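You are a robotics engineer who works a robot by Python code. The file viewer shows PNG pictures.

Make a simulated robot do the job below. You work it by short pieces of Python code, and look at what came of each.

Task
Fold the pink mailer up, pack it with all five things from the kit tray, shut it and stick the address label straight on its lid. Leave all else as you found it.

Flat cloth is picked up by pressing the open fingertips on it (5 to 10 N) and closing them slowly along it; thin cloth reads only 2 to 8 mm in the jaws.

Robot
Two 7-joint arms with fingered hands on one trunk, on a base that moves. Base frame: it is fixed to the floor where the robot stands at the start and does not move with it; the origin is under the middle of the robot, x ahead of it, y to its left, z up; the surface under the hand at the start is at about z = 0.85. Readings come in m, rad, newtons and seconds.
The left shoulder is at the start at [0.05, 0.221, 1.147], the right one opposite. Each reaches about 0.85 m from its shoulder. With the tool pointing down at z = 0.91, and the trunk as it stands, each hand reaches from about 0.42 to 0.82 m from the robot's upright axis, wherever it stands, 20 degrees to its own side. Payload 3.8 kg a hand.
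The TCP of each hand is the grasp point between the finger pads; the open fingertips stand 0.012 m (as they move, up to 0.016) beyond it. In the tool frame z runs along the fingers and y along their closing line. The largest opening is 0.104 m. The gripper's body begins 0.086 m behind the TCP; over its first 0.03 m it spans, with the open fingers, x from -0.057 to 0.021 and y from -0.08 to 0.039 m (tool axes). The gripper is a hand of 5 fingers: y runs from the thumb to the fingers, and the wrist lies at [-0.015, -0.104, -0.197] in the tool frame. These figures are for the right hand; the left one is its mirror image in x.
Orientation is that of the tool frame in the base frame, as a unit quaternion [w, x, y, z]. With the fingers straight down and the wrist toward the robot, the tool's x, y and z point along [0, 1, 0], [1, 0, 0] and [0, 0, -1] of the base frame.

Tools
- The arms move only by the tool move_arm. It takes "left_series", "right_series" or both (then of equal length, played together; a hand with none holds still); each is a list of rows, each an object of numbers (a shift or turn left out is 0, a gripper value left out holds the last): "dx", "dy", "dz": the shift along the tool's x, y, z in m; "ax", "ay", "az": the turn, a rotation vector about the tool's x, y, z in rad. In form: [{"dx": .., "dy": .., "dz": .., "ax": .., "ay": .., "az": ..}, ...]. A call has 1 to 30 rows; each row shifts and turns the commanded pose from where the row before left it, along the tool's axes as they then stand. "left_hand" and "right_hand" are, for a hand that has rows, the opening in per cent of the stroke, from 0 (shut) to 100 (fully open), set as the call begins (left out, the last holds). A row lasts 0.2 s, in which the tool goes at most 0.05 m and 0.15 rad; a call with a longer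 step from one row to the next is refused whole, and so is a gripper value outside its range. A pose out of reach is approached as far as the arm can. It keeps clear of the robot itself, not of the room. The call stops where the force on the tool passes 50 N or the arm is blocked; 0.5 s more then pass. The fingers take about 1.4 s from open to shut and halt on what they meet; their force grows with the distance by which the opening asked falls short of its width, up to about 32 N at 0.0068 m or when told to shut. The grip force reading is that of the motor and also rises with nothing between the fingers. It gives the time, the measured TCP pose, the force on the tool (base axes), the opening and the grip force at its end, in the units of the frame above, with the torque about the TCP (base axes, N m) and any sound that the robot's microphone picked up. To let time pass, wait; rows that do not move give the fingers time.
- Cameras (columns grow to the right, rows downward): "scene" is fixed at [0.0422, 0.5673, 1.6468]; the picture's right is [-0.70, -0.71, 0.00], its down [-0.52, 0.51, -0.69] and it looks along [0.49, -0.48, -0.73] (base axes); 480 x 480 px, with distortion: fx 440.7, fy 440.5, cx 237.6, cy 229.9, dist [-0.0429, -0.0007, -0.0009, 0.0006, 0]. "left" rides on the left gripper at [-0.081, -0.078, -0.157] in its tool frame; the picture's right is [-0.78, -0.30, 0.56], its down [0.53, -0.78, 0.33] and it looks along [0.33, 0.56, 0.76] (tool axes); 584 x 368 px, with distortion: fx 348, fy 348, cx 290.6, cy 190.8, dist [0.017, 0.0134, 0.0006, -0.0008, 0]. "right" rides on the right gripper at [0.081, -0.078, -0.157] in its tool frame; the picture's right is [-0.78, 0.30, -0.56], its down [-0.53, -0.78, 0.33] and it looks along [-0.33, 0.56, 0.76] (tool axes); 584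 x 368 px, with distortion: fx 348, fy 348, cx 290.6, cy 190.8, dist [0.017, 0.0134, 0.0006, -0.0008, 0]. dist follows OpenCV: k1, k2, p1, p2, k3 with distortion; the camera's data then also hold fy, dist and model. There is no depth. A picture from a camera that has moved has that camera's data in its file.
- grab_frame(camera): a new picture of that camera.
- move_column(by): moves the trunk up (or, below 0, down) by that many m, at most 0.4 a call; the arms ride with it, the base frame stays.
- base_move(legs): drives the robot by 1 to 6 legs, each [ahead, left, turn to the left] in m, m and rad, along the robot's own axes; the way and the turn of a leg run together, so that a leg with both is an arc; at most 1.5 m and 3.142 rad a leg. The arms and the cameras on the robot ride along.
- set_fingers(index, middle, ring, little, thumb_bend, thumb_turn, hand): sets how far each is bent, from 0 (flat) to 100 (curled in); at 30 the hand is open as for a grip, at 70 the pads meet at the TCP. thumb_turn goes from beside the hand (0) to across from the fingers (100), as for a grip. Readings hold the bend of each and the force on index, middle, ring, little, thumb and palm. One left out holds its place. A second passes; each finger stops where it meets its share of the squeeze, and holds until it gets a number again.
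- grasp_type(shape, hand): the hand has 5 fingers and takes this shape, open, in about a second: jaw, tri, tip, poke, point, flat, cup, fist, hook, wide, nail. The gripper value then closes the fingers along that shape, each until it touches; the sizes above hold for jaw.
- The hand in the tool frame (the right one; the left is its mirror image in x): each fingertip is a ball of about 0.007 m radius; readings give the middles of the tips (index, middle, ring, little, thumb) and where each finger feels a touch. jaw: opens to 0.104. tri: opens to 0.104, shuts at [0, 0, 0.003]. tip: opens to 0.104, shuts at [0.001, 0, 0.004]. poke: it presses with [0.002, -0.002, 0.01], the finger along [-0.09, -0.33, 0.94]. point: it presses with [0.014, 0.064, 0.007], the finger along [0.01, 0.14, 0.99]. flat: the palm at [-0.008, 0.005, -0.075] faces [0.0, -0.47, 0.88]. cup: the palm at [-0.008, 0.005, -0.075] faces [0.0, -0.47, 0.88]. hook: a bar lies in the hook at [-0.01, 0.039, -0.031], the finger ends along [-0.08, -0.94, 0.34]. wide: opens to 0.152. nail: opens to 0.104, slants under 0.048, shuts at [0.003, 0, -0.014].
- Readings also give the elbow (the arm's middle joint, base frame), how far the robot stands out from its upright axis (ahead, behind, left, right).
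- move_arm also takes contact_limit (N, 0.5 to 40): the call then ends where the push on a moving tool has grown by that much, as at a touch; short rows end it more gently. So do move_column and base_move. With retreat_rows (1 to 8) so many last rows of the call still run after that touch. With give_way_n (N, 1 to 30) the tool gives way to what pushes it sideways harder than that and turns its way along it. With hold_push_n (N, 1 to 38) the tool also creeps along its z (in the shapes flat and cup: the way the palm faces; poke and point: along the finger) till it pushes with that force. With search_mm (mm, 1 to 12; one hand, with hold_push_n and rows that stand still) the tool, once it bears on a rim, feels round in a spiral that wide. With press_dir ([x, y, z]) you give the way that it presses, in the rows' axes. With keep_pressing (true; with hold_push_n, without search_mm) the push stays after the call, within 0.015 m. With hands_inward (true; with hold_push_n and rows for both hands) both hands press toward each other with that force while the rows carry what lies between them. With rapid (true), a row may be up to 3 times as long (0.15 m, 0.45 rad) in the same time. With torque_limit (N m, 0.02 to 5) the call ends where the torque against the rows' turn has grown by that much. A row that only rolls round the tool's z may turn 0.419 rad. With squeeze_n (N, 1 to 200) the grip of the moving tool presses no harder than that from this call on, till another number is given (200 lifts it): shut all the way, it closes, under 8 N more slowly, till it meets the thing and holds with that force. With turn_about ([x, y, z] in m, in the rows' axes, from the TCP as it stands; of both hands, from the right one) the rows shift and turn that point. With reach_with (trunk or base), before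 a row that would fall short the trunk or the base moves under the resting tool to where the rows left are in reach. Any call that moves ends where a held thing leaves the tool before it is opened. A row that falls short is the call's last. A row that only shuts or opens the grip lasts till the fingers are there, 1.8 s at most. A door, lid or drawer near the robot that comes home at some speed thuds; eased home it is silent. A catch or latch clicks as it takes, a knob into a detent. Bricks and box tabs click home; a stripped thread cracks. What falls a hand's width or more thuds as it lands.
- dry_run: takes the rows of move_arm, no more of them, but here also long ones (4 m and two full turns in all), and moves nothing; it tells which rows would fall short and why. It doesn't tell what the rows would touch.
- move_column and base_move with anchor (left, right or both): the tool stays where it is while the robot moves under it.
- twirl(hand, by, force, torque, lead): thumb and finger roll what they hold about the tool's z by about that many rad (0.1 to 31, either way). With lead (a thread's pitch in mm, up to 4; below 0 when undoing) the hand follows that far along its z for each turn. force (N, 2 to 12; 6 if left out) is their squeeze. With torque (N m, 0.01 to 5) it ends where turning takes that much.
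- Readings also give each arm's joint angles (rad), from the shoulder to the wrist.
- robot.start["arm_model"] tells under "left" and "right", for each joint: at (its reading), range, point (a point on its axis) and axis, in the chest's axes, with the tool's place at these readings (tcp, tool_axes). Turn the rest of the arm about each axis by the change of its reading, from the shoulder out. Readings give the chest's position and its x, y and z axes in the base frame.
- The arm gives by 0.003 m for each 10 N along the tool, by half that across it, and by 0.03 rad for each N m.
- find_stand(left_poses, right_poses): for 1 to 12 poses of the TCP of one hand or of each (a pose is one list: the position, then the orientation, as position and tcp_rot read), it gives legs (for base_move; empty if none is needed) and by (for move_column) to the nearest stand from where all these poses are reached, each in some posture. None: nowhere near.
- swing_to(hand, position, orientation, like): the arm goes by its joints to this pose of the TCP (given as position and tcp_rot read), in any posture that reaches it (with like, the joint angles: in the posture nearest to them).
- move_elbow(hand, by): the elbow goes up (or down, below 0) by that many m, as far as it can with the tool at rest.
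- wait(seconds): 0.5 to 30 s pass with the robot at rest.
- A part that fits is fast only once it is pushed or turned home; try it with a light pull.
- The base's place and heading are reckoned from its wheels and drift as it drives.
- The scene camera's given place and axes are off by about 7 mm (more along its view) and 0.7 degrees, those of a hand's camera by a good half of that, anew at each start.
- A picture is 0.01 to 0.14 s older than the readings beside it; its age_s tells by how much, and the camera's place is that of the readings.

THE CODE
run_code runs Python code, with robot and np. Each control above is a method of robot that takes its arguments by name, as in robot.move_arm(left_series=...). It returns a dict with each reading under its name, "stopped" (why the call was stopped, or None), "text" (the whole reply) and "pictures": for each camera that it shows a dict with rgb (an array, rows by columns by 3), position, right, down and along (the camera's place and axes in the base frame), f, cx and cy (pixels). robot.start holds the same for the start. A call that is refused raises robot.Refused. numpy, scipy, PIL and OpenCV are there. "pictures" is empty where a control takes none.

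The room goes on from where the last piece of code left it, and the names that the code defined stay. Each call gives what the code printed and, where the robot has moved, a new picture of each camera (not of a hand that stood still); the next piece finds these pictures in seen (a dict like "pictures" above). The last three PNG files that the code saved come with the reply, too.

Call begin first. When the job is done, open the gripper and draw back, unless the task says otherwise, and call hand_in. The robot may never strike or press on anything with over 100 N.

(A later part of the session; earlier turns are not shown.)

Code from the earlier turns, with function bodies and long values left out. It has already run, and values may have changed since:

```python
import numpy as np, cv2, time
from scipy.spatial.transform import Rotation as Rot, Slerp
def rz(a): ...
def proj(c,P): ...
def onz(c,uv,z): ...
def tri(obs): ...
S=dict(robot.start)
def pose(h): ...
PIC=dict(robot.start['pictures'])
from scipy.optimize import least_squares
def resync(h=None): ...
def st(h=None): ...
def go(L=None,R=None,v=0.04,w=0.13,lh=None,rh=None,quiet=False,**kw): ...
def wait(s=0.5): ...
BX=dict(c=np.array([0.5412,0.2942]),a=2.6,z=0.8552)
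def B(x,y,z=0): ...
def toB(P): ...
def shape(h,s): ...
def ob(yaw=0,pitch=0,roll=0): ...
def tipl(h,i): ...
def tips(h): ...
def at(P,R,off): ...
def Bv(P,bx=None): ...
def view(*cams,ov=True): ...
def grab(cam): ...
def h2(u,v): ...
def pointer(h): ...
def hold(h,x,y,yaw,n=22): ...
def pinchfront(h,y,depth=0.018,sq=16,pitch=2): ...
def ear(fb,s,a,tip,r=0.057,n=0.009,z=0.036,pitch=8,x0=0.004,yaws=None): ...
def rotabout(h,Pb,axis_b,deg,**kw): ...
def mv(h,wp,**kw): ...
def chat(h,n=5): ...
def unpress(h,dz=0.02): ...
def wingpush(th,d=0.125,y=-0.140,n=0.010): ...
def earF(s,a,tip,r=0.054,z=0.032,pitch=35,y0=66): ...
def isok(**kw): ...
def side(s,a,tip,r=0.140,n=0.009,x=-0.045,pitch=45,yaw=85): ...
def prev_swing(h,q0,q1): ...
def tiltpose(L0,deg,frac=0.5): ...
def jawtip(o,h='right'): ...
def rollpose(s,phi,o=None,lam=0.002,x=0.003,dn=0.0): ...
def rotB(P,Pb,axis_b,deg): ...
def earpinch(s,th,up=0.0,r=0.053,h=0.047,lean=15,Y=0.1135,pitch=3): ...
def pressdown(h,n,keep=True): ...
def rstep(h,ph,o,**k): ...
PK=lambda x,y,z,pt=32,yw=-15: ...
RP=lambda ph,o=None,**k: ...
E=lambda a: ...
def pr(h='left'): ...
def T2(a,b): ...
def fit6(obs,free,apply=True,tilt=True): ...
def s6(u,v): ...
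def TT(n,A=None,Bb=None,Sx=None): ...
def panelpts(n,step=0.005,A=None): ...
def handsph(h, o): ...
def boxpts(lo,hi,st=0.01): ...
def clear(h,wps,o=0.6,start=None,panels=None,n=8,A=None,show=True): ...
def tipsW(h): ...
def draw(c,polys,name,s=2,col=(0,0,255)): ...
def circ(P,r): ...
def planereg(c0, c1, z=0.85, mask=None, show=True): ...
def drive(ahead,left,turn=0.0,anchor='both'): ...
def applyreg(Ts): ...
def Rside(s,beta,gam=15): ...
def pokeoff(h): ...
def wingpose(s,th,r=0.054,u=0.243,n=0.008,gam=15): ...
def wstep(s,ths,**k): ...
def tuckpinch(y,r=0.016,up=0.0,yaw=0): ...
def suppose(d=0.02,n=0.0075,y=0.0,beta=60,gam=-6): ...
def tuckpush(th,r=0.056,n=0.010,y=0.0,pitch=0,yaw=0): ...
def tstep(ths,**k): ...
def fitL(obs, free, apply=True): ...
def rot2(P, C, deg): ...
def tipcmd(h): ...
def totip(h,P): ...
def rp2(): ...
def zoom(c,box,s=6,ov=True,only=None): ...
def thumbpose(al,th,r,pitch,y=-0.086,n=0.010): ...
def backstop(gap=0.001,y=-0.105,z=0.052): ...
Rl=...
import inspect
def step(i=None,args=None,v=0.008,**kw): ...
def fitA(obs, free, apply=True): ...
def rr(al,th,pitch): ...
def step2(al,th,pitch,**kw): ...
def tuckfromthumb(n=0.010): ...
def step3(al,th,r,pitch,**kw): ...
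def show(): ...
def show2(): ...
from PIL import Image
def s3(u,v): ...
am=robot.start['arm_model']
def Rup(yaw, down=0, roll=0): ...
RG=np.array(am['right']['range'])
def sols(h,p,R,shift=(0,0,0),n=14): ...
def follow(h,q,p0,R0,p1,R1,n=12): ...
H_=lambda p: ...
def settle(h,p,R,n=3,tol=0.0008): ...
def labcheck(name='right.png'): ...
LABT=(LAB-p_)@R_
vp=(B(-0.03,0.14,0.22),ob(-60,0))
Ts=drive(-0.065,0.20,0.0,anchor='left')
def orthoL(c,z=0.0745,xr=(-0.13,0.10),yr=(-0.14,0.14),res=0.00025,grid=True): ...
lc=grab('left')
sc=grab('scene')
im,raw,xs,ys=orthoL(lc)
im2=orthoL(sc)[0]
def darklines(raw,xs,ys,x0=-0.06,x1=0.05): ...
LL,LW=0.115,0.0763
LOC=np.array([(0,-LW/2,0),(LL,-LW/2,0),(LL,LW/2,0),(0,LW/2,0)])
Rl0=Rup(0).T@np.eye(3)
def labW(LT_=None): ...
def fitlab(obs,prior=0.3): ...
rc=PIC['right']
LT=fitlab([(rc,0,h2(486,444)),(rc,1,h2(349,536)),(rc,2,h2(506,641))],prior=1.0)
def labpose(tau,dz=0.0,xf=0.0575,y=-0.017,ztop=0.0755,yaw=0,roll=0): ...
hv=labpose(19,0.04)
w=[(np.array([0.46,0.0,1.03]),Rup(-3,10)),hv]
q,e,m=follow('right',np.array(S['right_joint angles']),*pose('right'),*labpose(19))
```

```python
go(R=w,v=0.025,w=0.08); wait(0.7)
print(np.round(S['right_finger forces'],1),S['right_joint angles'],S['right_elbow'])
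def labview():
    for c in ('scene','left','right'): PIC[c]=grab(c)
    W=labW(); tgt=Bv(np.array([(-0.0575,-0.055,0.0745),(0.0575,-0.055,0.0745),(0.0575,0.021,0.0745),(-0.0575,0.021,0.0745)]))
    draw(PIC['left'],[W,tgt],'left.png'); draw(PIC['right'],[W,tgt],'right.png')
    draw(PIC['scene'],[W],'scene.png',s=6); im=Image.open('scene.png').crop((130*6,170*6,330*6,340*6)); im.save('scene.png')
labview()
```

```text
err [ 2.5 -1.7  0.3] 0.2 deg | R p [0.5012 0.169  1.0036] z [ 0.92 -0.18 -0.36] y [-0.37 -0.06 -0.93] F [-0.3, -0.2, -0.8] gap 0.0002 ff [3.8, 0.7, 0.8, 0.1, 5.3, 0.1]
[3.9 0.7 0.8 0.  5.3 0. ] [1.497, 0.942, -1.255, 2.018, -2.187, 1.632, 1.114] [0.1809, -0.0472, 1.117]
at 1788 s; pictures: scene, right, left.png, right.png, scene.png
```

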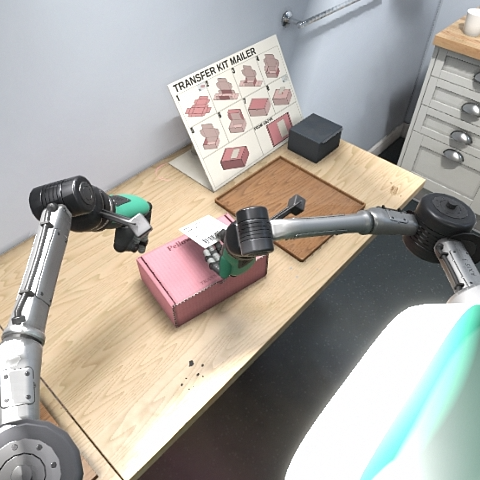

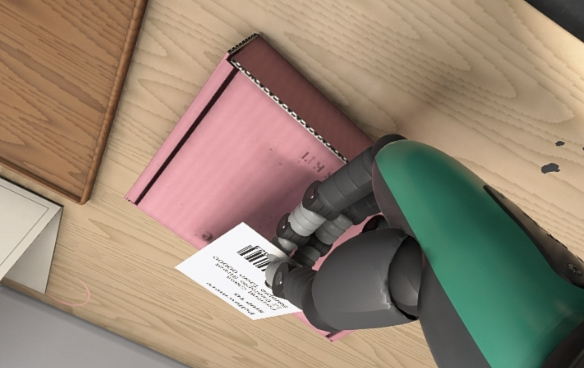

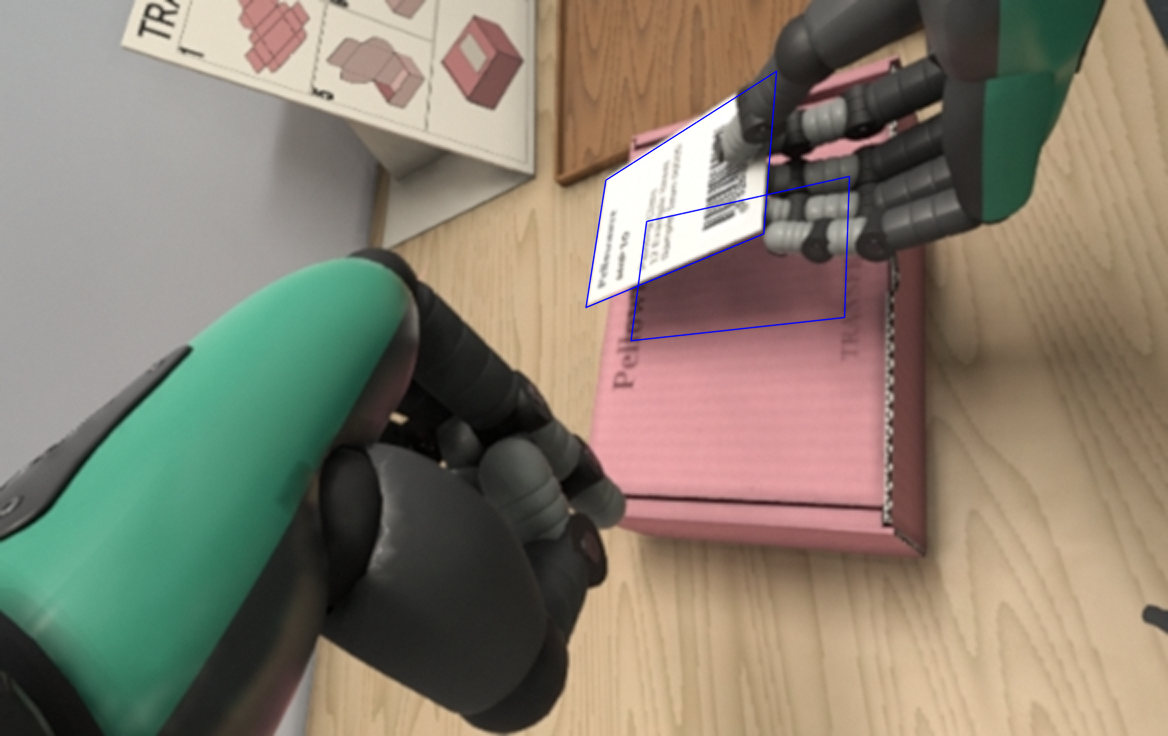

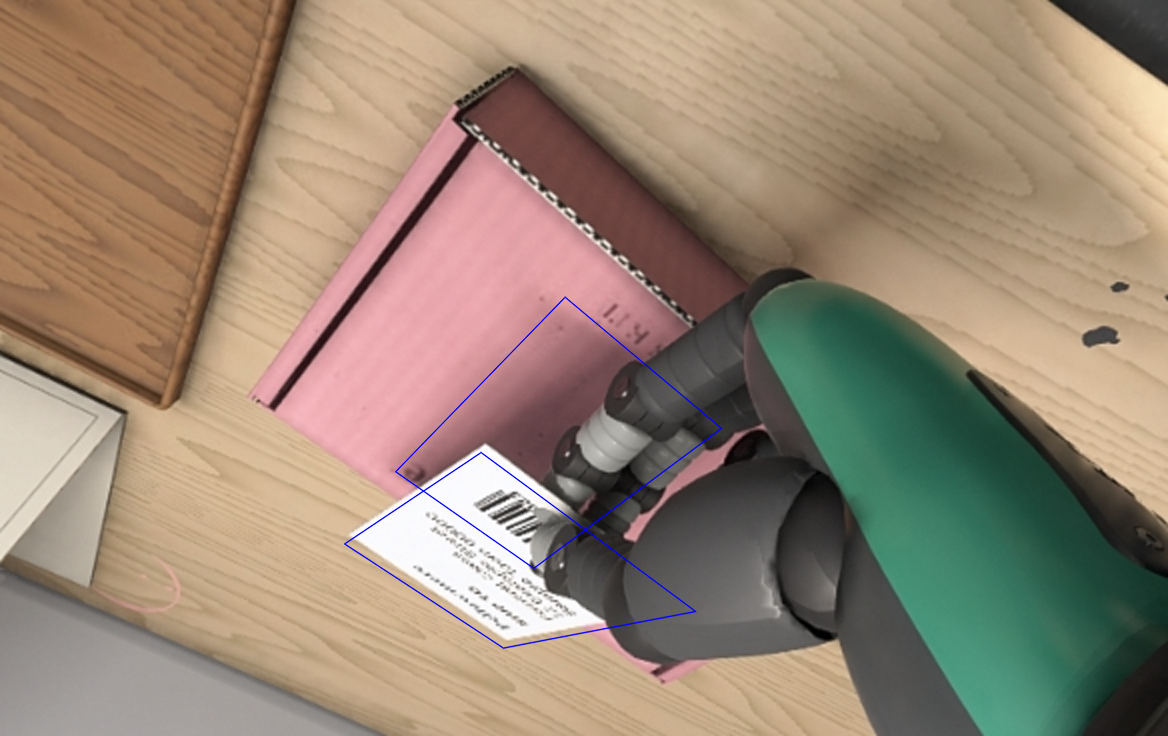

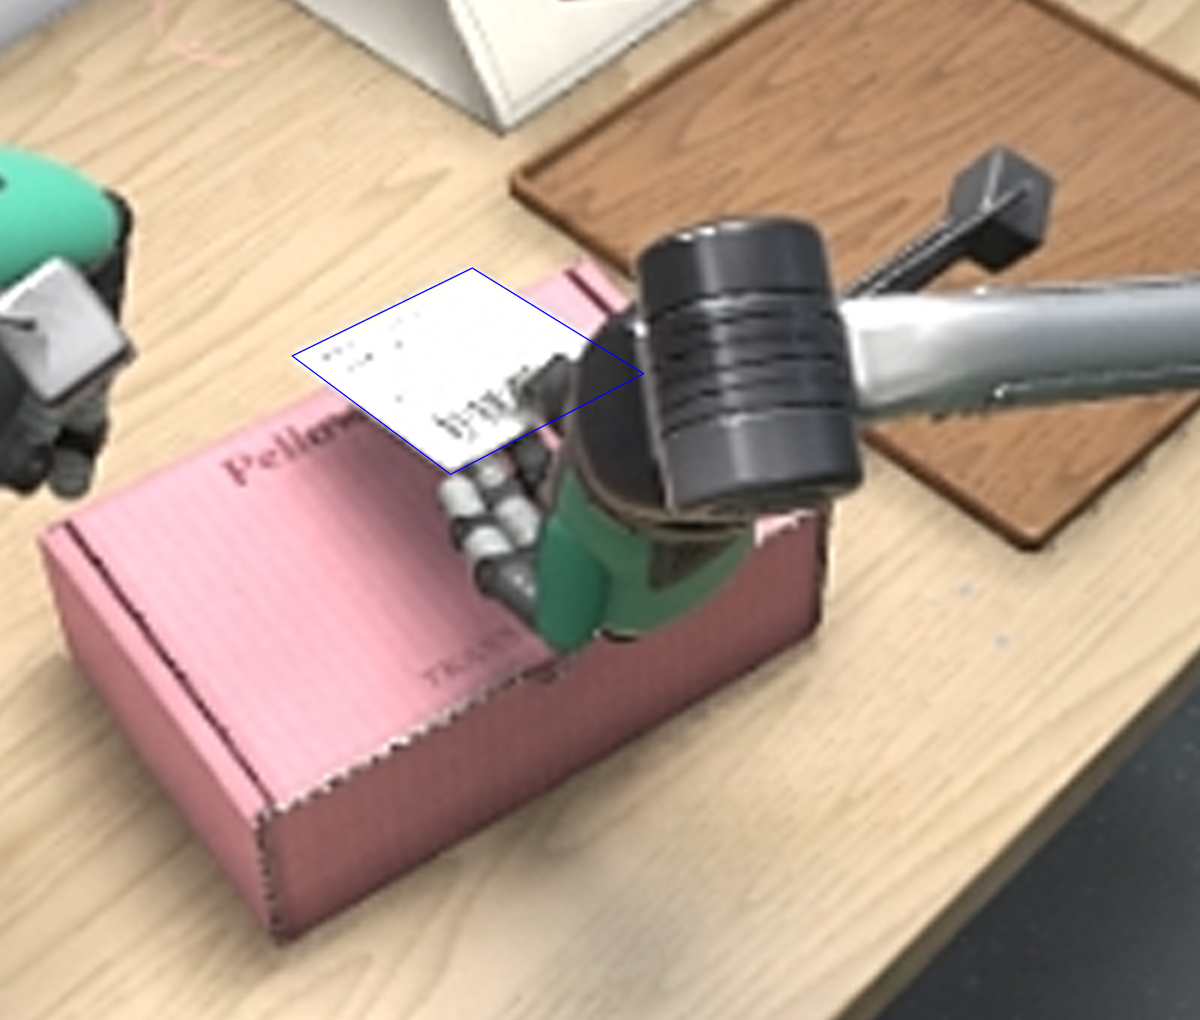

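```python
lc,rc,sc=PIC['left'],PIC['right'],PIC['scene']
def s6(u,v): return (130+(u+0.5)/6-0.5,170+(v+0.5)/6-0.5)
p,R=pose('right')
for n,o in {'index PIP':[(lc,h2(862,116)),(rc,h2(630,400))],'index DIP':[(lc,h2(797,130)),(rc,h2(575,460))],'little PIP':[(lc,h2(873,240)),(sc,s6(495,577))],'little DIP':[(lc,h2(818,242)),(sc,s6(472,525))]}.items():
    P,e=tri(o); print(n,toB(P).round(4),(R.T@(P-p)).round(4),np.round(e,1))
print(np.array(tips('right')).round(4)); print('label',np.array([toB(a) for a in labW()]).round(4))
IL=tipl('left',0); print(IL)
RL=ob(-70,8)
w=[at(B(0.045,0.085,0.13),RL,IL),at(B(0.045,0.085,0.092),RL,IL)]
print(isok(L=w))
go(L=w,v=0.02)
go(L=at(B(0.045,0.085,0.074),RL,IL),v=0.001,contact_limit=1.5,quiet=True); wait(0.6)
print(S['stopped'],np.array(tips('left'))[0].round(4),S['left_finger forces'],S['left_touch'],S['left_mean force'])
pl,Rl=pose('left'); 
if S['left_touch'][0] is not None: print('touch point',toB(pl+Rl@np.array(S['left_touch'][0])).round(4))
```

```text
index PIP [-0.0793 -0.0356  0.1386] [ 0.0106  0.0264 -0.0317] [0.1 0.2]
index DIP [-0.0553 -0.034   0.1422] [ 0.0098  0.0143 -0.0106] [0.6 0.9]
little PIP [-0.0872  0.0274  0.1474] [-0.051   0.0138 -0.0441] [1.3 0.5]
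little DIP [-0.0678  0.024   0.1497] [-0.0471  0.0052 -0.0268] [0.7 0.3]
[[-0.0388 -0.0301  0.1453]
 [-0.0377 -0.0139  0.1447]
 [-0.0399  0.0046  0.1452]
 [-0.0529  0.0194  0.1482]
 [-0.0354 -0.0228  0.1559]]
label [[-0.0487 -0.057   0.1541]
 [ 0.0599 -0.0573  0.1164]
 [ 0.0601  0.019   0.1164]
 [-0.0485  0.0193  0.1541]]
[-0.0026  0.0012  0.0026]
all short: row 2, 3 (row 2: the arm is stretched; short by 0.053 m and 0.087 rad; the last pose is in reach with 
  >> left hand out of reach, approached as far as the arm can: row 5 (row 5: the arm is stretched; short by 0.016 m and 0.035 rad)
L p [0.5745 0.29   1.0206] z [ 0.02 -0.08 -1.  ] y [ 0.27 -0.96  0.08] F [0.4, -0.7, 1.2] gap 0.0 ff [0.0, 0.0, 0.0, 0.0, 0.0, 0.1]
R p [0.4996 0.1687 1.0045] z [ 0.92 -0.17 -0.36] y [-0.37 -0.06 -0.93] F [0.0, 0.4, -0.1] gap 0.0002 ff [3.9, 0.7, 0.8, 0.0, 5.3, 0.1]
Traceback (most recent call last):
  File "code283", line 11, in <module>
    go(L=w,v=0.02)
    ~~^^^^^^^^^^^^
RuntimeError: fell short
at 1789 s; pictures: scene, left
```

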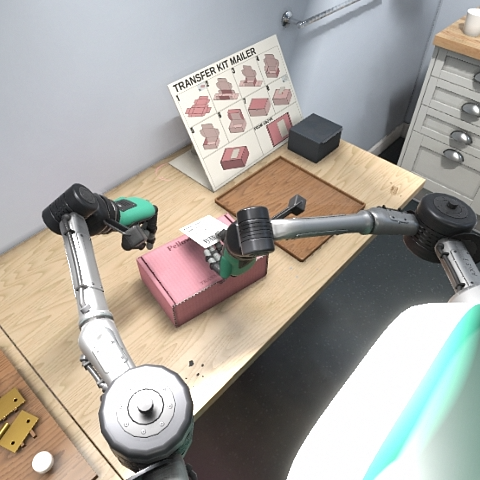

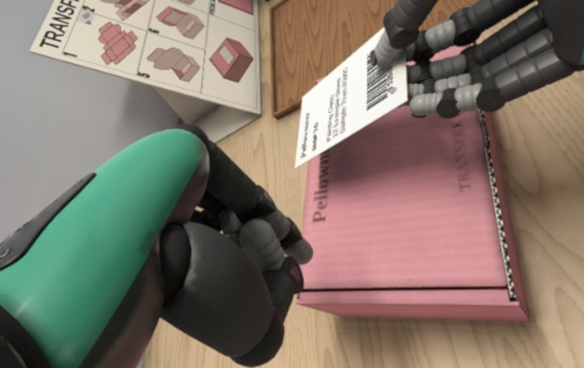

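```python
resync()
def inv_move(P,R,a,l,t):
    x,y,h=S['robot x, y, heading']; c=np.array([x,y,0]); d=rz(np.degrees(h))@np.array([a,l,0]); Q=rz(-np.degrees(t))
    return Q@(P-c-d)+c,Q@R
qr=np.array(S['right_joint angles']); ql=np.array(S['left_joint angles']); RGL=np.array(am['left']['range'])
print(ql)
RLp=ob(-72,18)
for a,l,t in ((0,0,0),(0.03,-0.03,-0.15),(0.03,-0.03,-0.28),(0.05,-0.03,-0.25),(0.04,-0.06,-0.2),(0.05,0.0,-0.35),(0.07,-0.04,-0.15)):
    out=[]
    for h,q0,rg,tg in (('right',qr,RG,labpose(15)),('right',qr,RG,(labpose(15)[0]+rz(BX['a'])@np.array([-0.06,0,0.0]),labpose(15)[1])),('left',ql,RGL,at(B(0.047,-0.017,0.083),RLp,IL))):
        q,e,m=follow(h,q0,*pose(h),*inv_move(*tg,a,l,t))
        out.append('%s e%.3f mar %.2f'%(q.round(2),e,np.minimum(q-rg[:,0],rg[:,1]-q).min()))
    print((a,l,t)); [print('    ',o) for o in out]
```

```text
[ 1.819 -0.279 -1.571  0.138  2.208 -1.23  -0.977]
(0, 0, 0)
     [ 1.4   0.97 -1.34  2.07 -2.37  1.53  1.2 ] e0.000 mar 0.45
     [ 1.38  1.04 -1.34  2.28 -2.38  1.61  1.32] e0.000 mar 0.23
     [ 1.56 -0.37 -0.92  0.06  1.73 -0.97 -1.24] e0.063 mar 0.03
(0.03, -0.03, -0.15)
     [ 1.43  0.71 -1.38  2.03 -2.4   1.59  1.24] e0.000 mar 0.41
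     [ 1.41  0.76 -1.4   2.24 -2.41  1.69  1.36] e0.000 mar 0.27
     [ 1.62 -0.26 -1.46  0.06  2.32 -1.08 -1.25] e0.010 mar 0.03
(0.03, -0.03, -0.28)
     [ 1.45  0.53 -1.41  1.91 -2.4   1.56  1.18] e0.000 mar 0.45
     [ 1.43  0.59 -1.42  2.13 -2.42  1.66  1.3 ] e0.000 mar 0.35
     [ 1.63 -0.13 -1.46  0.06  2.34 -1.16 -1.24] e0.023 mar 0.03
(0.05, -0.03, -0.25)
     [ 1.44  0.6  -1.4   2.02 -2.41  1.6   1.23] e0.000 mar 0.41
     [ 1.42  0.66 -1.42  2.23 -2.42  1.7   1.35] e0.000 mar 0.28
     [ 1.63 -0.17 -1.47  0.06  2.34 -1.18 -1.23] e0.029 mar 0.03
(0.04, -0.06, -0.2)
     [ 1.45  0.56 -1.41  1.99 -2.41  1.63  1.28] e0.000 mar 0.37
     [ 1.42  0.6  -1.43  2.2  -2.42  1.74  1.4 ] e0.000 mar 0.26
     [ 1.63 -0.17 -1.46  0.06  2.34 -1.2  -1.27] e0.025 mar 0.03
(0.05, 0.0, -0.35)
     [ 1.45  0.56 -1.41  1.95 -2.39  1.52  1.13] e0.000 mar 0.47
     [ 1.42  0.63 -1.42  2.18 -2.41  1.62  1.24] e0.000 mar 0.34
     [ 1.63 -0.11 -1.48  0.06  2.33 -1.17 -1.19] e0.033 mar 0.03
(0.07, -0.04, -0.15)
     [ 1.42  0.74 -1.39  2.17 -2.41  1.66  1.32] e0.000 mar 0.34
     [ 1.39  0.77 -1.41  2.37 -2.42  1.77  1.45] e0.000 mar 0.15
     [ 1.63 -0.27 -1.47  0.06  2.33 -1.18 -1.23] e0.028 mar 0.03
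at 1789 s; pictures: none, as the robot has not moved
```

```python
vp2=(B(-0.05,0.17,0.21),ob(-60,8))
r_=isok(L=[vp2]); print(r_)
if r_=='ok': go(L=vp2,v=0.025)
ql=np.array(S['left_joint angles']); print(ql)
for a,l,t in ((0,0,0),(0.03,-0.03,-0.15),(0.03,-0.03,-0.28),(0.05,-0.03,-0.25),(0.04,-0.06,-0.2),(0.05,0.0,-0.35),(0.05,-0.05,-0.3)):
    q,e,m=follow('left',ql,*pose('left'),*inv_move(*at(B(0.047,-0.017,0.083),RLp,IL),a,l,t))
    print((a,l,t),'%s e%.3f mar %.2f'%(q.round(2),e,np.minimum(q-RGL[:,0],RGL[:,1]-q).min()))
```

```text
ok
 err [-0.3 -0.4  0.4] 0.2 deg | L p [0.5213 0.3602 1.0643] z [ 0.05 -0.13 -0.99] y [ 0.35 -0.92  0.14] F [-0.7, 0.1, 0.2] gap 0.0 ff [0.0, 0.0, 0.0, 0.0, 0.0, 0.1]
[ 1.97   0.405 -1.67   1.244  2.135 -0.929 -0.496]
(0, 0, 0) [ 1.49 -0.25 -1.11  0.37  1.81 -0.93 -1.08] e0.070 mar 0.15
(0.03, -0.03, -0.15) [ 1.61  0.09 -1.54  0.73  2.23 -0.81 -0.97] e0.000 mar 0.49
(0.03, -0.03, -0.28) [ 1.63  0.37 -1.59  1.02  2.19 -0.71 -0.83] e0.000 mar 0.67
(0.05, -0.03, -0.25) [ 1.65  0.37 -1.62  1.1   2.16 -0.66 -0.77] e0.000 mar 0.70
(0.04, -0.06, -0.2) [ 1.63  0.34 -1.58  1.04  2.2  -0.73 -0.86] e0.000 mar 0.67
(0.05, 0.0, -0.35) [ 1.67  0.45 -1.65  1.16  2.12 -0.61 -0.69] e0.000 mar 0.74
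(0.05, -0.05, -0.3) [ 1.66  0.52 -1.64  1.24  2.15 -0.64 -0.74] e0.000 mar 0.71
at 1791 s; pictures: scene, left
```

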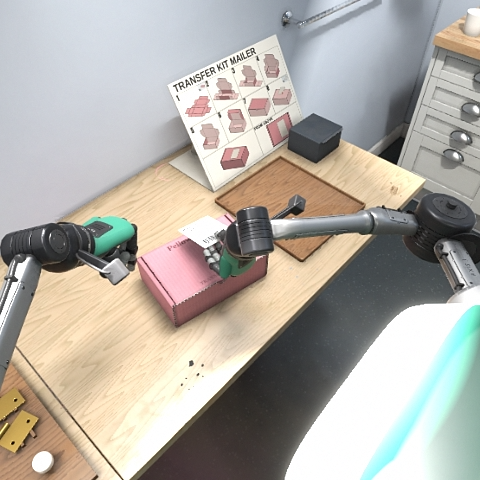

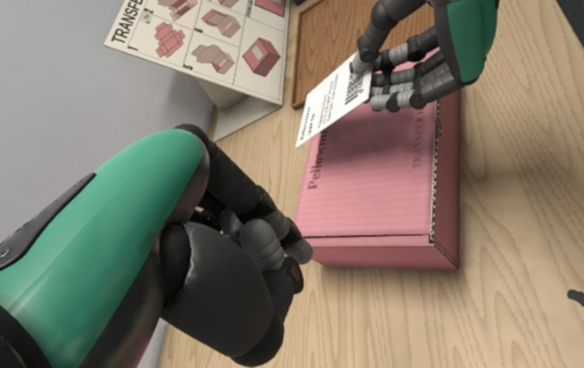

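```python
go(R=labpose(17,0.06),v=0.01,w=0.05)
Ts=drive(0.04,-0.025,-0.28,anchor='both')
st(); print(S['right_joint angles'],S['left_joint angles'])
```

```text
err [-0.4 -0.8 -1.2] 0.2 deg | R p [0.4972 0.1701 1.0186] z [ 0.93 -0.18 -0.32] y [-0.34 -0.07 -0.94] F [0.0, -0.2, 0.3] gap 0.0002 ff [3.8, 0.7, 0.9, 0.0, 5.4, 0.0]
None [-0.0389, 0.3583, -0.261]
n 589 centre [0.5131 0.1848] shift mm,deg [-1.39 -2.31 -0.15] med 0.25
n 1386 centre [0.5438 0.1134] shift mm,deg [-0.09 -1.98 -0.32] med 0.3
L p [0.5203 0.3588 1.0643] z [ 0.05 -0.13 -0.99] y [ 0.35 -0.93  0.14] F [-0.1, 0.8, -1.1] gap 0.0 ff [0.1, 0.0, 0.0, 0.0, 0.1, 0.1]
R p [0.4962 0.1687 1.02  ] z [ 0.93 -0.18 -0.32] y [-0.34 -0.06 -0.94] F [-0.4, 0.8, -1.0] gap 0.0002 ff [4.0, 0.7, 0.7, 0.0, 5.4, 0.0]
[1.539, 0.517, -1.328, 1.906, -2.255, 1.651, 1.127] [2.005, 1.033, -1.682, 1.777, 1.934, -0.913, -0.262]
at 1796 s; pictures: scene, right
```

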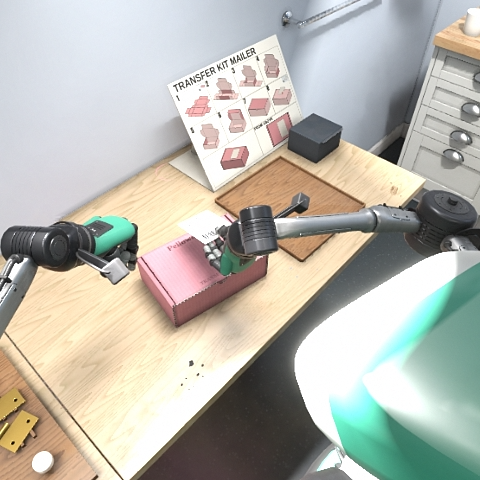

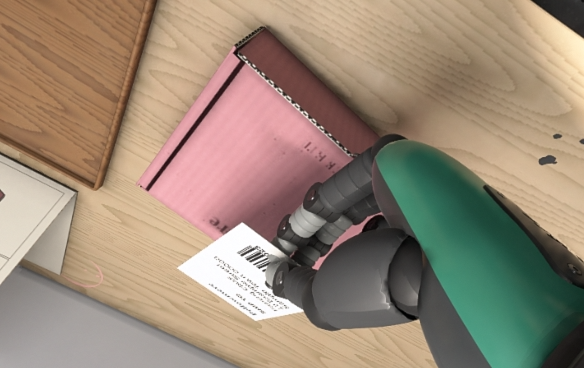

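```python
applyreg(Ts)
RL=ob(-72,18)
w=[at(B(0.045,0.085,0.13),RL,IL),at(B(0.045,0.085,0.092),RL,IL)]
r_=isok(L=w); print(r_); assert r_=='ok'
go(L=w,v=0.02)
go(L=at(B(0.045,0.085,0.074),RL,IL),v=0.001,contact_limit=1.5,quiet=True); wait(0.6)
print(S['stopped'],np.array(tips('left'))[0].round(4),S['left_finger forces'],S['left_touch'],S['left_mean force'])
pl,Rl=pose('left'); 
if S['left_touch'][0] is not None: print('touch point',toB(pl+Rl@np.array(S['left_touch'][0])).round(4))
print(np.array(tips('left')).round(4))
```

```text
{'c': array([0.5439, 0.1827]), 'a': np.float64(-9.191443451862837), 'z': np.float64(0.8538735172763556)}
ok
 err [1.6 0.4 0.6] 0.1 deg | L p [0.6058 0.2622 0.9486] z [ 0.05 -0.31 -0.95] y [ 0.15 -0.94  0.31] F [-0.5, 0.3, 0.8] gap 0.0 ff [0.0, 0.0, 0.1, 0.0, 0.0, 0.1]
STOPPED: stopped in row 14 (left hand): the force on the tool changed by as muc
 err [-0.5 -2.   6.7] 0.1 deg | L p [0.6037 0.2598 0.9367] z [ 0.05 -0.31 -0.95] y [ 0.15 -0.94  0.31] F [0.7, -0.1, 0.6] gap 0.0 ff [0.6, 0.0, 0.0, 0.1, 0.0, 0.0]
None [0.0438 0.087  0.0811] [0.0, 0.0, 0.0, 0.0, 0.0, 0.0] [[-0.0029, 0.0, 0.0091], None, None, None, None] [-0.46, 0.13, 0.25]
touch point [0.0451 0.0831 0.0749]
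[[0.0438 0.087  0.0811]
 [0.0503 0.1061 0.1275]
 [0.0637 0.1171 0.1336]
 [0.0739 0.1234 0.1397]
 [0.0368 0.1005 0.1217]]
at 1802 s; pictures: scene, left
```

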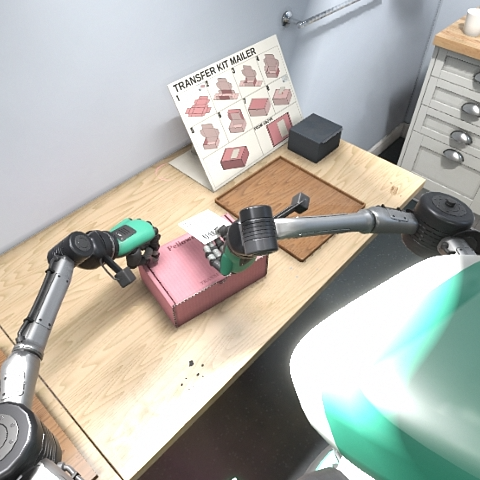

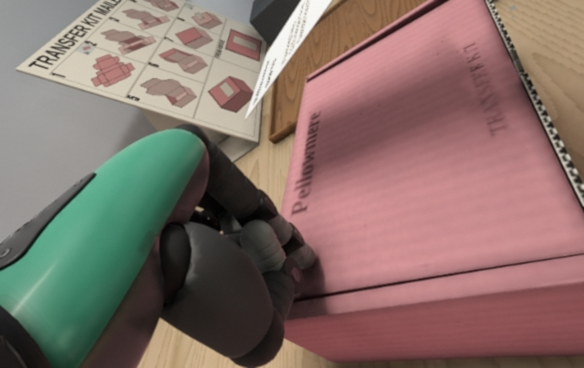

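```python
resync('left') if 'h' in inspect.signature(resync).parameters else resync()
w=[at(B(0.045,0.09,0.12),RL,IL),(B(0.035,0.095,0.17),ob(-75,0))]
r_=isok(L=w); print(r_); assert r_=='ok'
go(L=w,v=0.02)
tg=labpose(16,0.012,ztop=0.075); r_=isok(R=[tg]); print(r_); assert r_=='ok'
go(R=tg,v=0.006,w=0.04); wait(0.7)
print(np.round(S['right_finger forces'],1)); print('label',np.array([toB(a) for a in labW()]).round(4))
labview()
```

```text
ok
 err [-0.4 -1.5 -1. ] 0.5 deg | L p [0.5933 0.2694 1.0229] z [-0.01 -0.   -1.  ] y [ 0.1 -1.   0. ] F [-0.2, 0.1, 0.0] gap 0.0 ff [0.0, 0.1, 0.1, 0.1, 0.1, 0.0]
ok
 err [ 0.3 -1.1 -1. ] 0.2 deg | R p [0.4968 0.1679 0.9685] z [ 0.94 -0.18 -0.3 ] y [-0.32 -0.07 -0.94] F [-0.1, -0.4, 0.2] gap 0.0002 ff [4.0, 0.7, 0.8, 0.1, 5.6, 0.1]
[4.  0.8 1.  0.1 5.5 0.1]
label [[-0.0527 -0.056   0.1179]
 [ 0.0579 -0.0557  0.0863]
 [ 0.0576  0.0206  0.0862]
 [-0.053   0.0203  0.1178]]
at 1807 s; pictures: scene, right, left, left.png, right.png, scene.png
```

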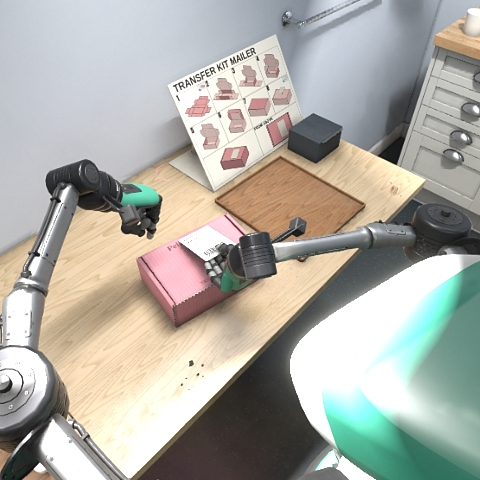

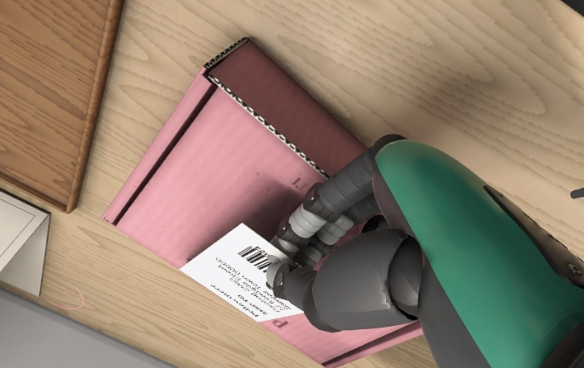

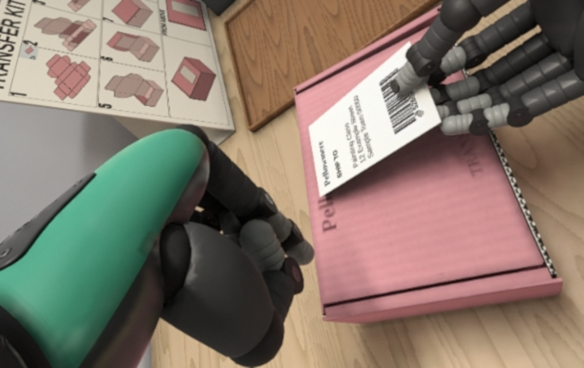

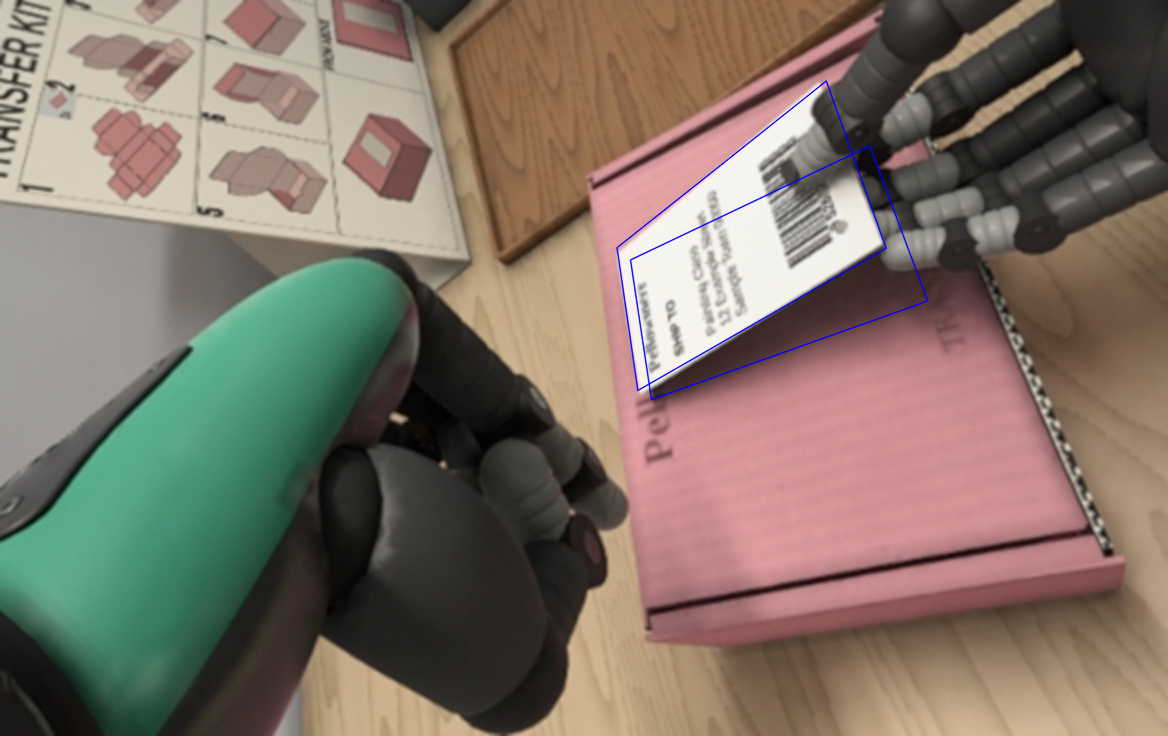

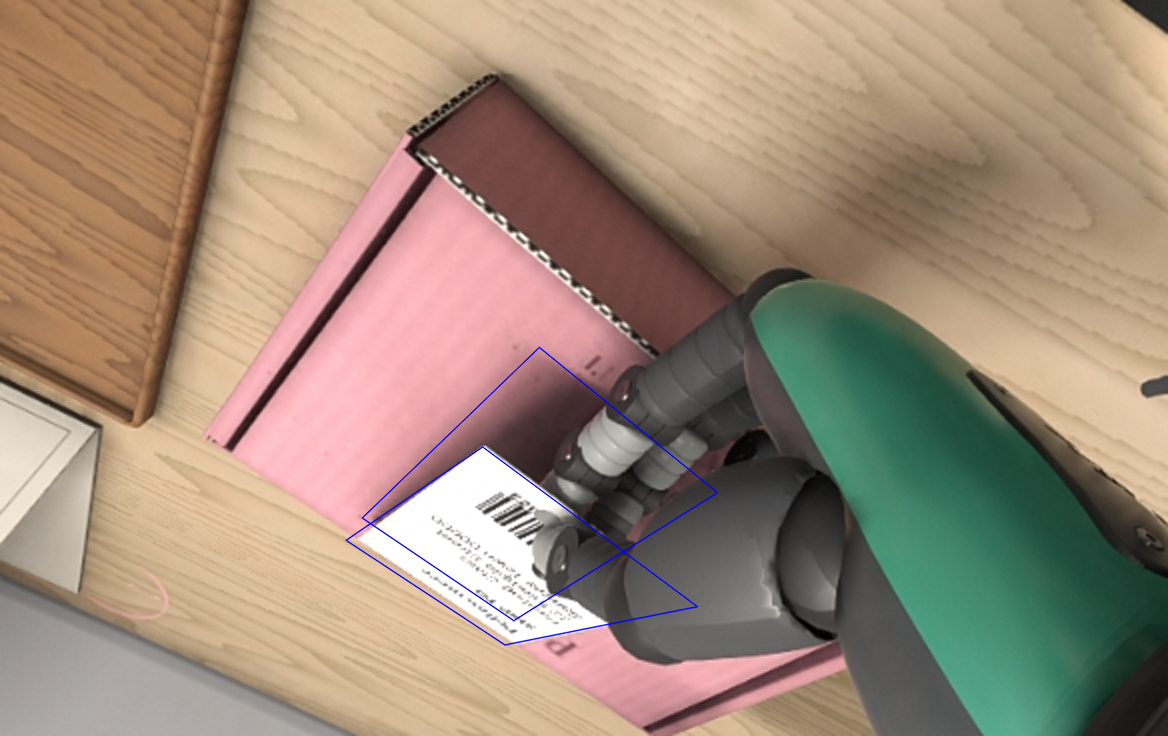

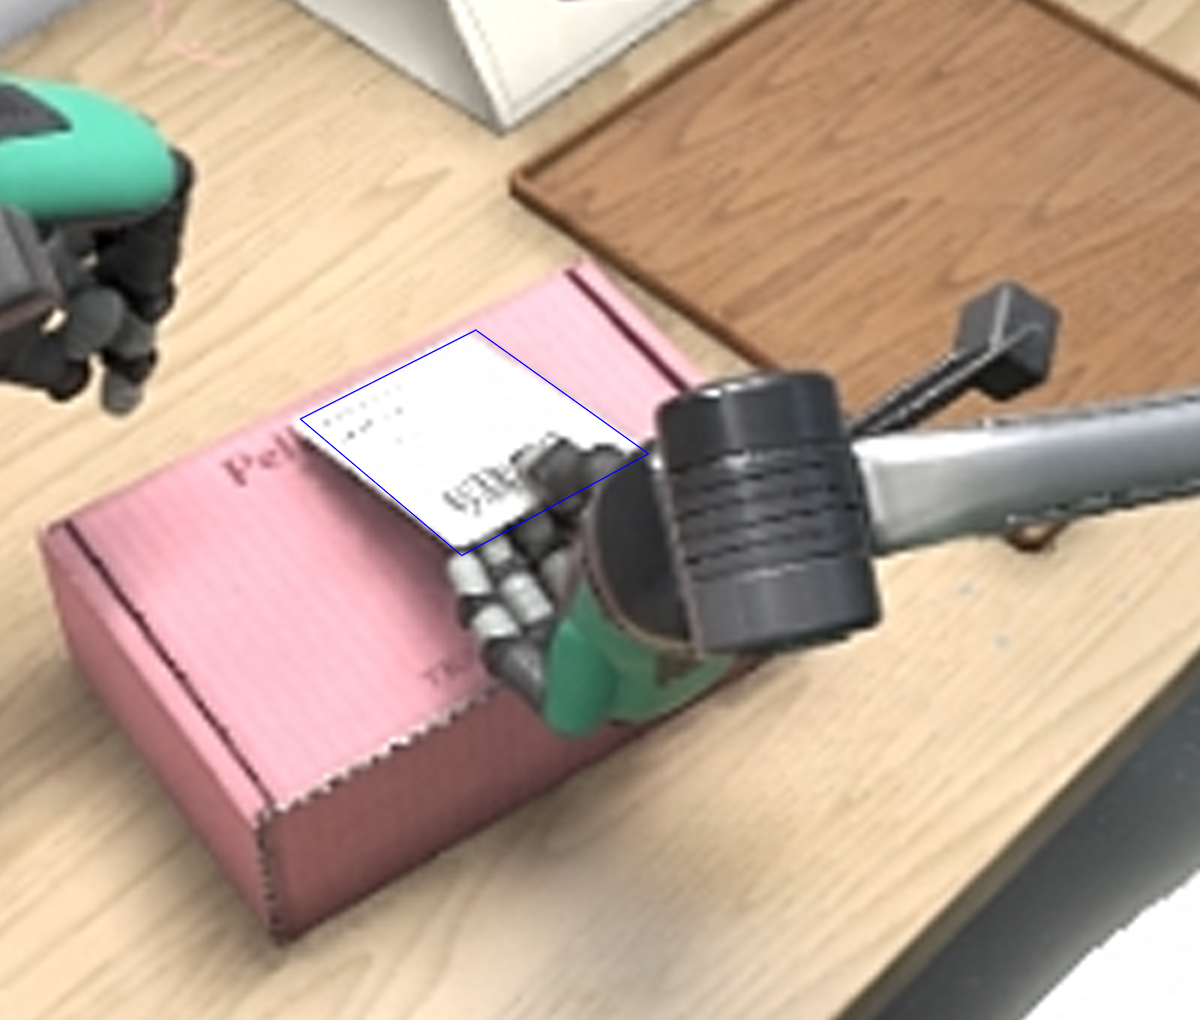

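```python
from scipy.ndimage import map_coordinates, gaussian_filter
def edgepts(c,P0,P1,t0=0.08,t1=0.92,kind='green',inside=None,rad=5,n=25):
    im=c['rgb'].astype(float)
    g={'green':im[...,1],'dark':im.sum(2),'pink':im[...,0]-im[...,1]}[kind]; g=gaussian_filter(g,0.6)
    ts=np.linspace(t0,t1,n); Q=proj(c,P0+(P1-P0)*ts[:,None]); d=Q[-1]-Q[0]; d/=np.linalg.norm(d); nn=np.array([-d[1],d[0]])
    if inside is not None and (proj(c,inside)[0]-Q[n//2])@nn<0: nn=-nn
    s=np.arange(-rad,rad+0.01,0.1); out=[]
    for q in Q:
        U=q+s[:,None]*nn; v=map_coordinates(g,[U[:,1],U[:,0]],order=3,mode='nearest')
        k=np.argmin(v) if kind=='dark' else np.argmax(np.gradient(v))
        if 2<k<len(s)-3: out.append(U[k])
    return np.array(out)
def linedist(c,P0,P1,U):
    Q=proj(c,P0+(P1-P0)*np.linspace(-0.1,1.1,25)[:,None]); out=[]
    for u in U:
        i=min(np.linalg.norm(Q-u,axis=1).argmin(),23); d=Q[i+1]-Q[i]; d/=np.linalg.norm(d); out.append(d[0]*(u-Q[i])[1]-d[1]*(u-Q[i])[0])
    return np.array(out)
def measlab(cams,spec,W=None):
    W=labW() if W is None else W; cen=W.mean(0); E=[]
    for ci,(c,sp) in enumerate(zip(cams,spec)):
        for (i,j,t0,t1) in sp: E.append((ci,i,j,edgepts(c,W[i],W[j],t0,t1,'green',cen)))
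    ex=(W[1]-W[0])/LL; ey=(W[3]-W[0])/LW; R0=np.array([ex,ey,np.cross(ex,ey)]).T
    def un(x): return cen+x[:3]*0.001+(LOC-LOC.mean(0))@(R0@Rot.from_rotvec(np.radians(x[3:6])).as_matrix()).T
    def f(x):
        V=un(x); off=np.r_[0,0,x[6:]].reshape(-1,2)
        return np.r_[np.concatenate([linedist(cams[ci],V[i],V[j],U-off[ci]) for ci,i,j,U in E]),x[:3]*0.2,x[6:]*0.7]
    s_=least_squares(f,np.zeros(6+2*(len(cams)-1)),loss='soft_l1',f_scale=0.4); V=un(s_.x)
    print('d',s_.x.round(2),'med',np.median(np.abs(s_.fun)).round(2)); Vb=np.array([toB(a) for a in V]); print(Vb.round(4))
    d=Vb[2]-Vb[1]; print('far edge yaw %.2f roll %.2f'%(-np.degrees(np.arctan2(d[0],d[1])),np.degrees(np.arctan2(d[2],d[1]))))
    d=Vb[1]-Vb[0]; print('long edge yaw %.2f tilt %.2f'%(np.degrees(np.arctan2(d[1],d[0])),np.degrees(np.arctan2(-d[2],d[0]))))
    return V
def measline(c,a,b,kind,t0=0.1,t1=0.9,inside=(0,0,0.074),rad=5):
    U=edgepts(c,B(*a),B(*b),t0,t1,kind,B(*inside),rad); 
    P=np.array([toB(p) for p in onz(c,U,BX['z']+(a[2]+b[2])/2)]); ax=0 if abs(a[0]-b[0])>0.05 else 1
    k=least_squares(lambda k:(P[:,1-ax]-k[0]*P[:,ax]-k[1])*1000,[0,P[:,1-ax].mean()],loss='soft_l1',f_scale=0.3).x
    print('  line',a,b,'n',len(U),'offset %.4f'%k[1],'yaw %.2f'%(np.degrees(k[0])*(1 if ax==0 else -1)))
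lc,rc,sc=PIC['left'],PIC['right'],PIC['scene']
V=measlab([lc,rc],[[(0,1,0.15,0.95),(1,2,0.08,0.92),(2,3,0.05,0.95),(3,0,0.05,0.3)],[(0,1,0.05,0.95),(1,2,0.05,0.95),(2,3,0.05,0.35),(3,0,0.75,0.95)]])
V1_=measlab([lc],[[(0,1,0.15,0.95),(1,2,0.08,0.92),(2,3,0.05,0.95),(3,0,0.05,0.3)]])
print('left cam')
measline(lc,(0.0765,-0.107,0.074),(0.0765,0.107,0.074),'pink',0.03,0.97,rad=6)
measline(lc,(-0.07,0.109,0.0745),(0.07,0.109,0.0745),'dark')
measline(lc,(-0.07,-0.111,0.0745),(0.07,-0.111,0.0745),'dark')
print('right cam')
measline(rc,(-0.07,-0.111,0.0745),(0.07,-0.111,0.0745),'dark',rad=7)
measline(rc,(-0.07,-0.1195,0.076),(0.07,-0.1195,0.076),'pink',rad=7)
measline(rc,(0.0765,-0.107,0.074),(0.0765,0.107,0.074),'pink',0.03,0.97,rad=5)
```

```text
d [ 0.86  0.25 -0.37  0.59  0.64  1.32  3.69 -1.01] med 0.14
[[-0.051  -0.0569  0.1176]
 [ 0.0592 -0.0539  0.0847]
 [ 0.0575  0.0223  0.0859]
 [-0.0527  0.0193  0.1187]]
far edge yaw 1.31 roll 0.85
long edge yaw 1.56 tilt 16.59
d [0.86 0.91 0.49 0.21 1.25 1.41] med 0.07
[[-0.0508 -0.0564  0.1192]
 [ 0.0591 -0.0532  0.0852]
 [ 0.0571  0.0231  0.0859]
 [-0.0528  0.0199  0.1199]]
far edge yaw 1.50 roll 0.52
long edge yaw 1.66 tilt 17.21
left cam
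  line (0.0765, -0.107, 0.074) (0.0765, 0.107, 0.074) n 25 offset 0.0757 yaw 0.12
  line (-0.07, 0.109, 0.0745) (0.07, 0.109, 0.0745) n 25 offset 0.1089 yaw -0.13
  line (-0.07, -0.111, 0.0745) (0.07, -0.111, 0.0745) n 25 offset -0.1090 yaw -1.64
right cam
  line (-0.07, -0.111, 0.0745) (0.07, -0.111, 0.0745) n 25 offset -0.1089 yaw -0.44
  line (-0.07, -0.1195, 0.076) (0.07, -0.1195, 0.076) n 25 offset -0.1191 yaw -0.17
  line (0.0765, -0.107, 0.074) (0.0765, 0.107, 0.074) n 24 offset 0.0718 yaw -0.15
at 1807 s; pictures: none, as the robot has not moved
```

```python
def setLT(V):
    global LT
    p,R=pose('right'); ex=(V[1]-V[0])/LL; ey=(V[3]-V[0])/LW; R0=np.array([ex,ey,np.cross(ex,ey)]).T
    LT=dict(p=R.T@((V[0]+V[3])/2-p),R=R.T@R0)
setLT(V)
go(R=labpose(16,0.005,ztop=0.075,xf=0.0565),v=0.002,w=0.02); wait(0.7)
print(np.round(S['right_finger forces'],1),S['right_mean force'])
labview(); lc,rc,sc=PIC['left'],PIC['right'],PIC['scene']
SPL=[(0,1,0.15,0.95),(1,2,0.08,0.92),(2,3,0.05,0.95),(3,0,0.05,0.3)]; SPR=[(0,1,0.05,0.95),(1,2,0.05,0.95),(2,3,0.05,0.35),(3,0,0.75,0.95)]
V=measlab([lc,rc],[SPL,SPR])
```

```text
err [-0.6 -0.2 -1.1] 0.2 deg | R p [0.494  0.1698 0.9613] z [ 0.94 -0.2  -0.29] y [-0.31 -0.08 -0.95] F [0.2, -0.3, -0.5] gap 0.0002 ff [3.9, 0.7, 0.8, 0.0, 5.5, 0.0]
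[3.9 0.7 0.8 0.  5.5 0. ] [0.53, 0.16, 0.02]
d [ 1.02 -0.97 -0.42 -0.16  0.05 -0.35  3.45 -0.08] med 0.1
[[-0.0533 -0.056   0.1105]
 [ 0.0573 -0.0559  0.079 ]
 [ 0.0571  0.0204  0.0788]
 [-0.0534  0.0203  0.1103]]
far edge yaw 0.08 roll -0.15
long edge yaw 0.04 tilt 15.91
at 1809 s; pictures: scene, right, left.png, right.png, scene.png
```

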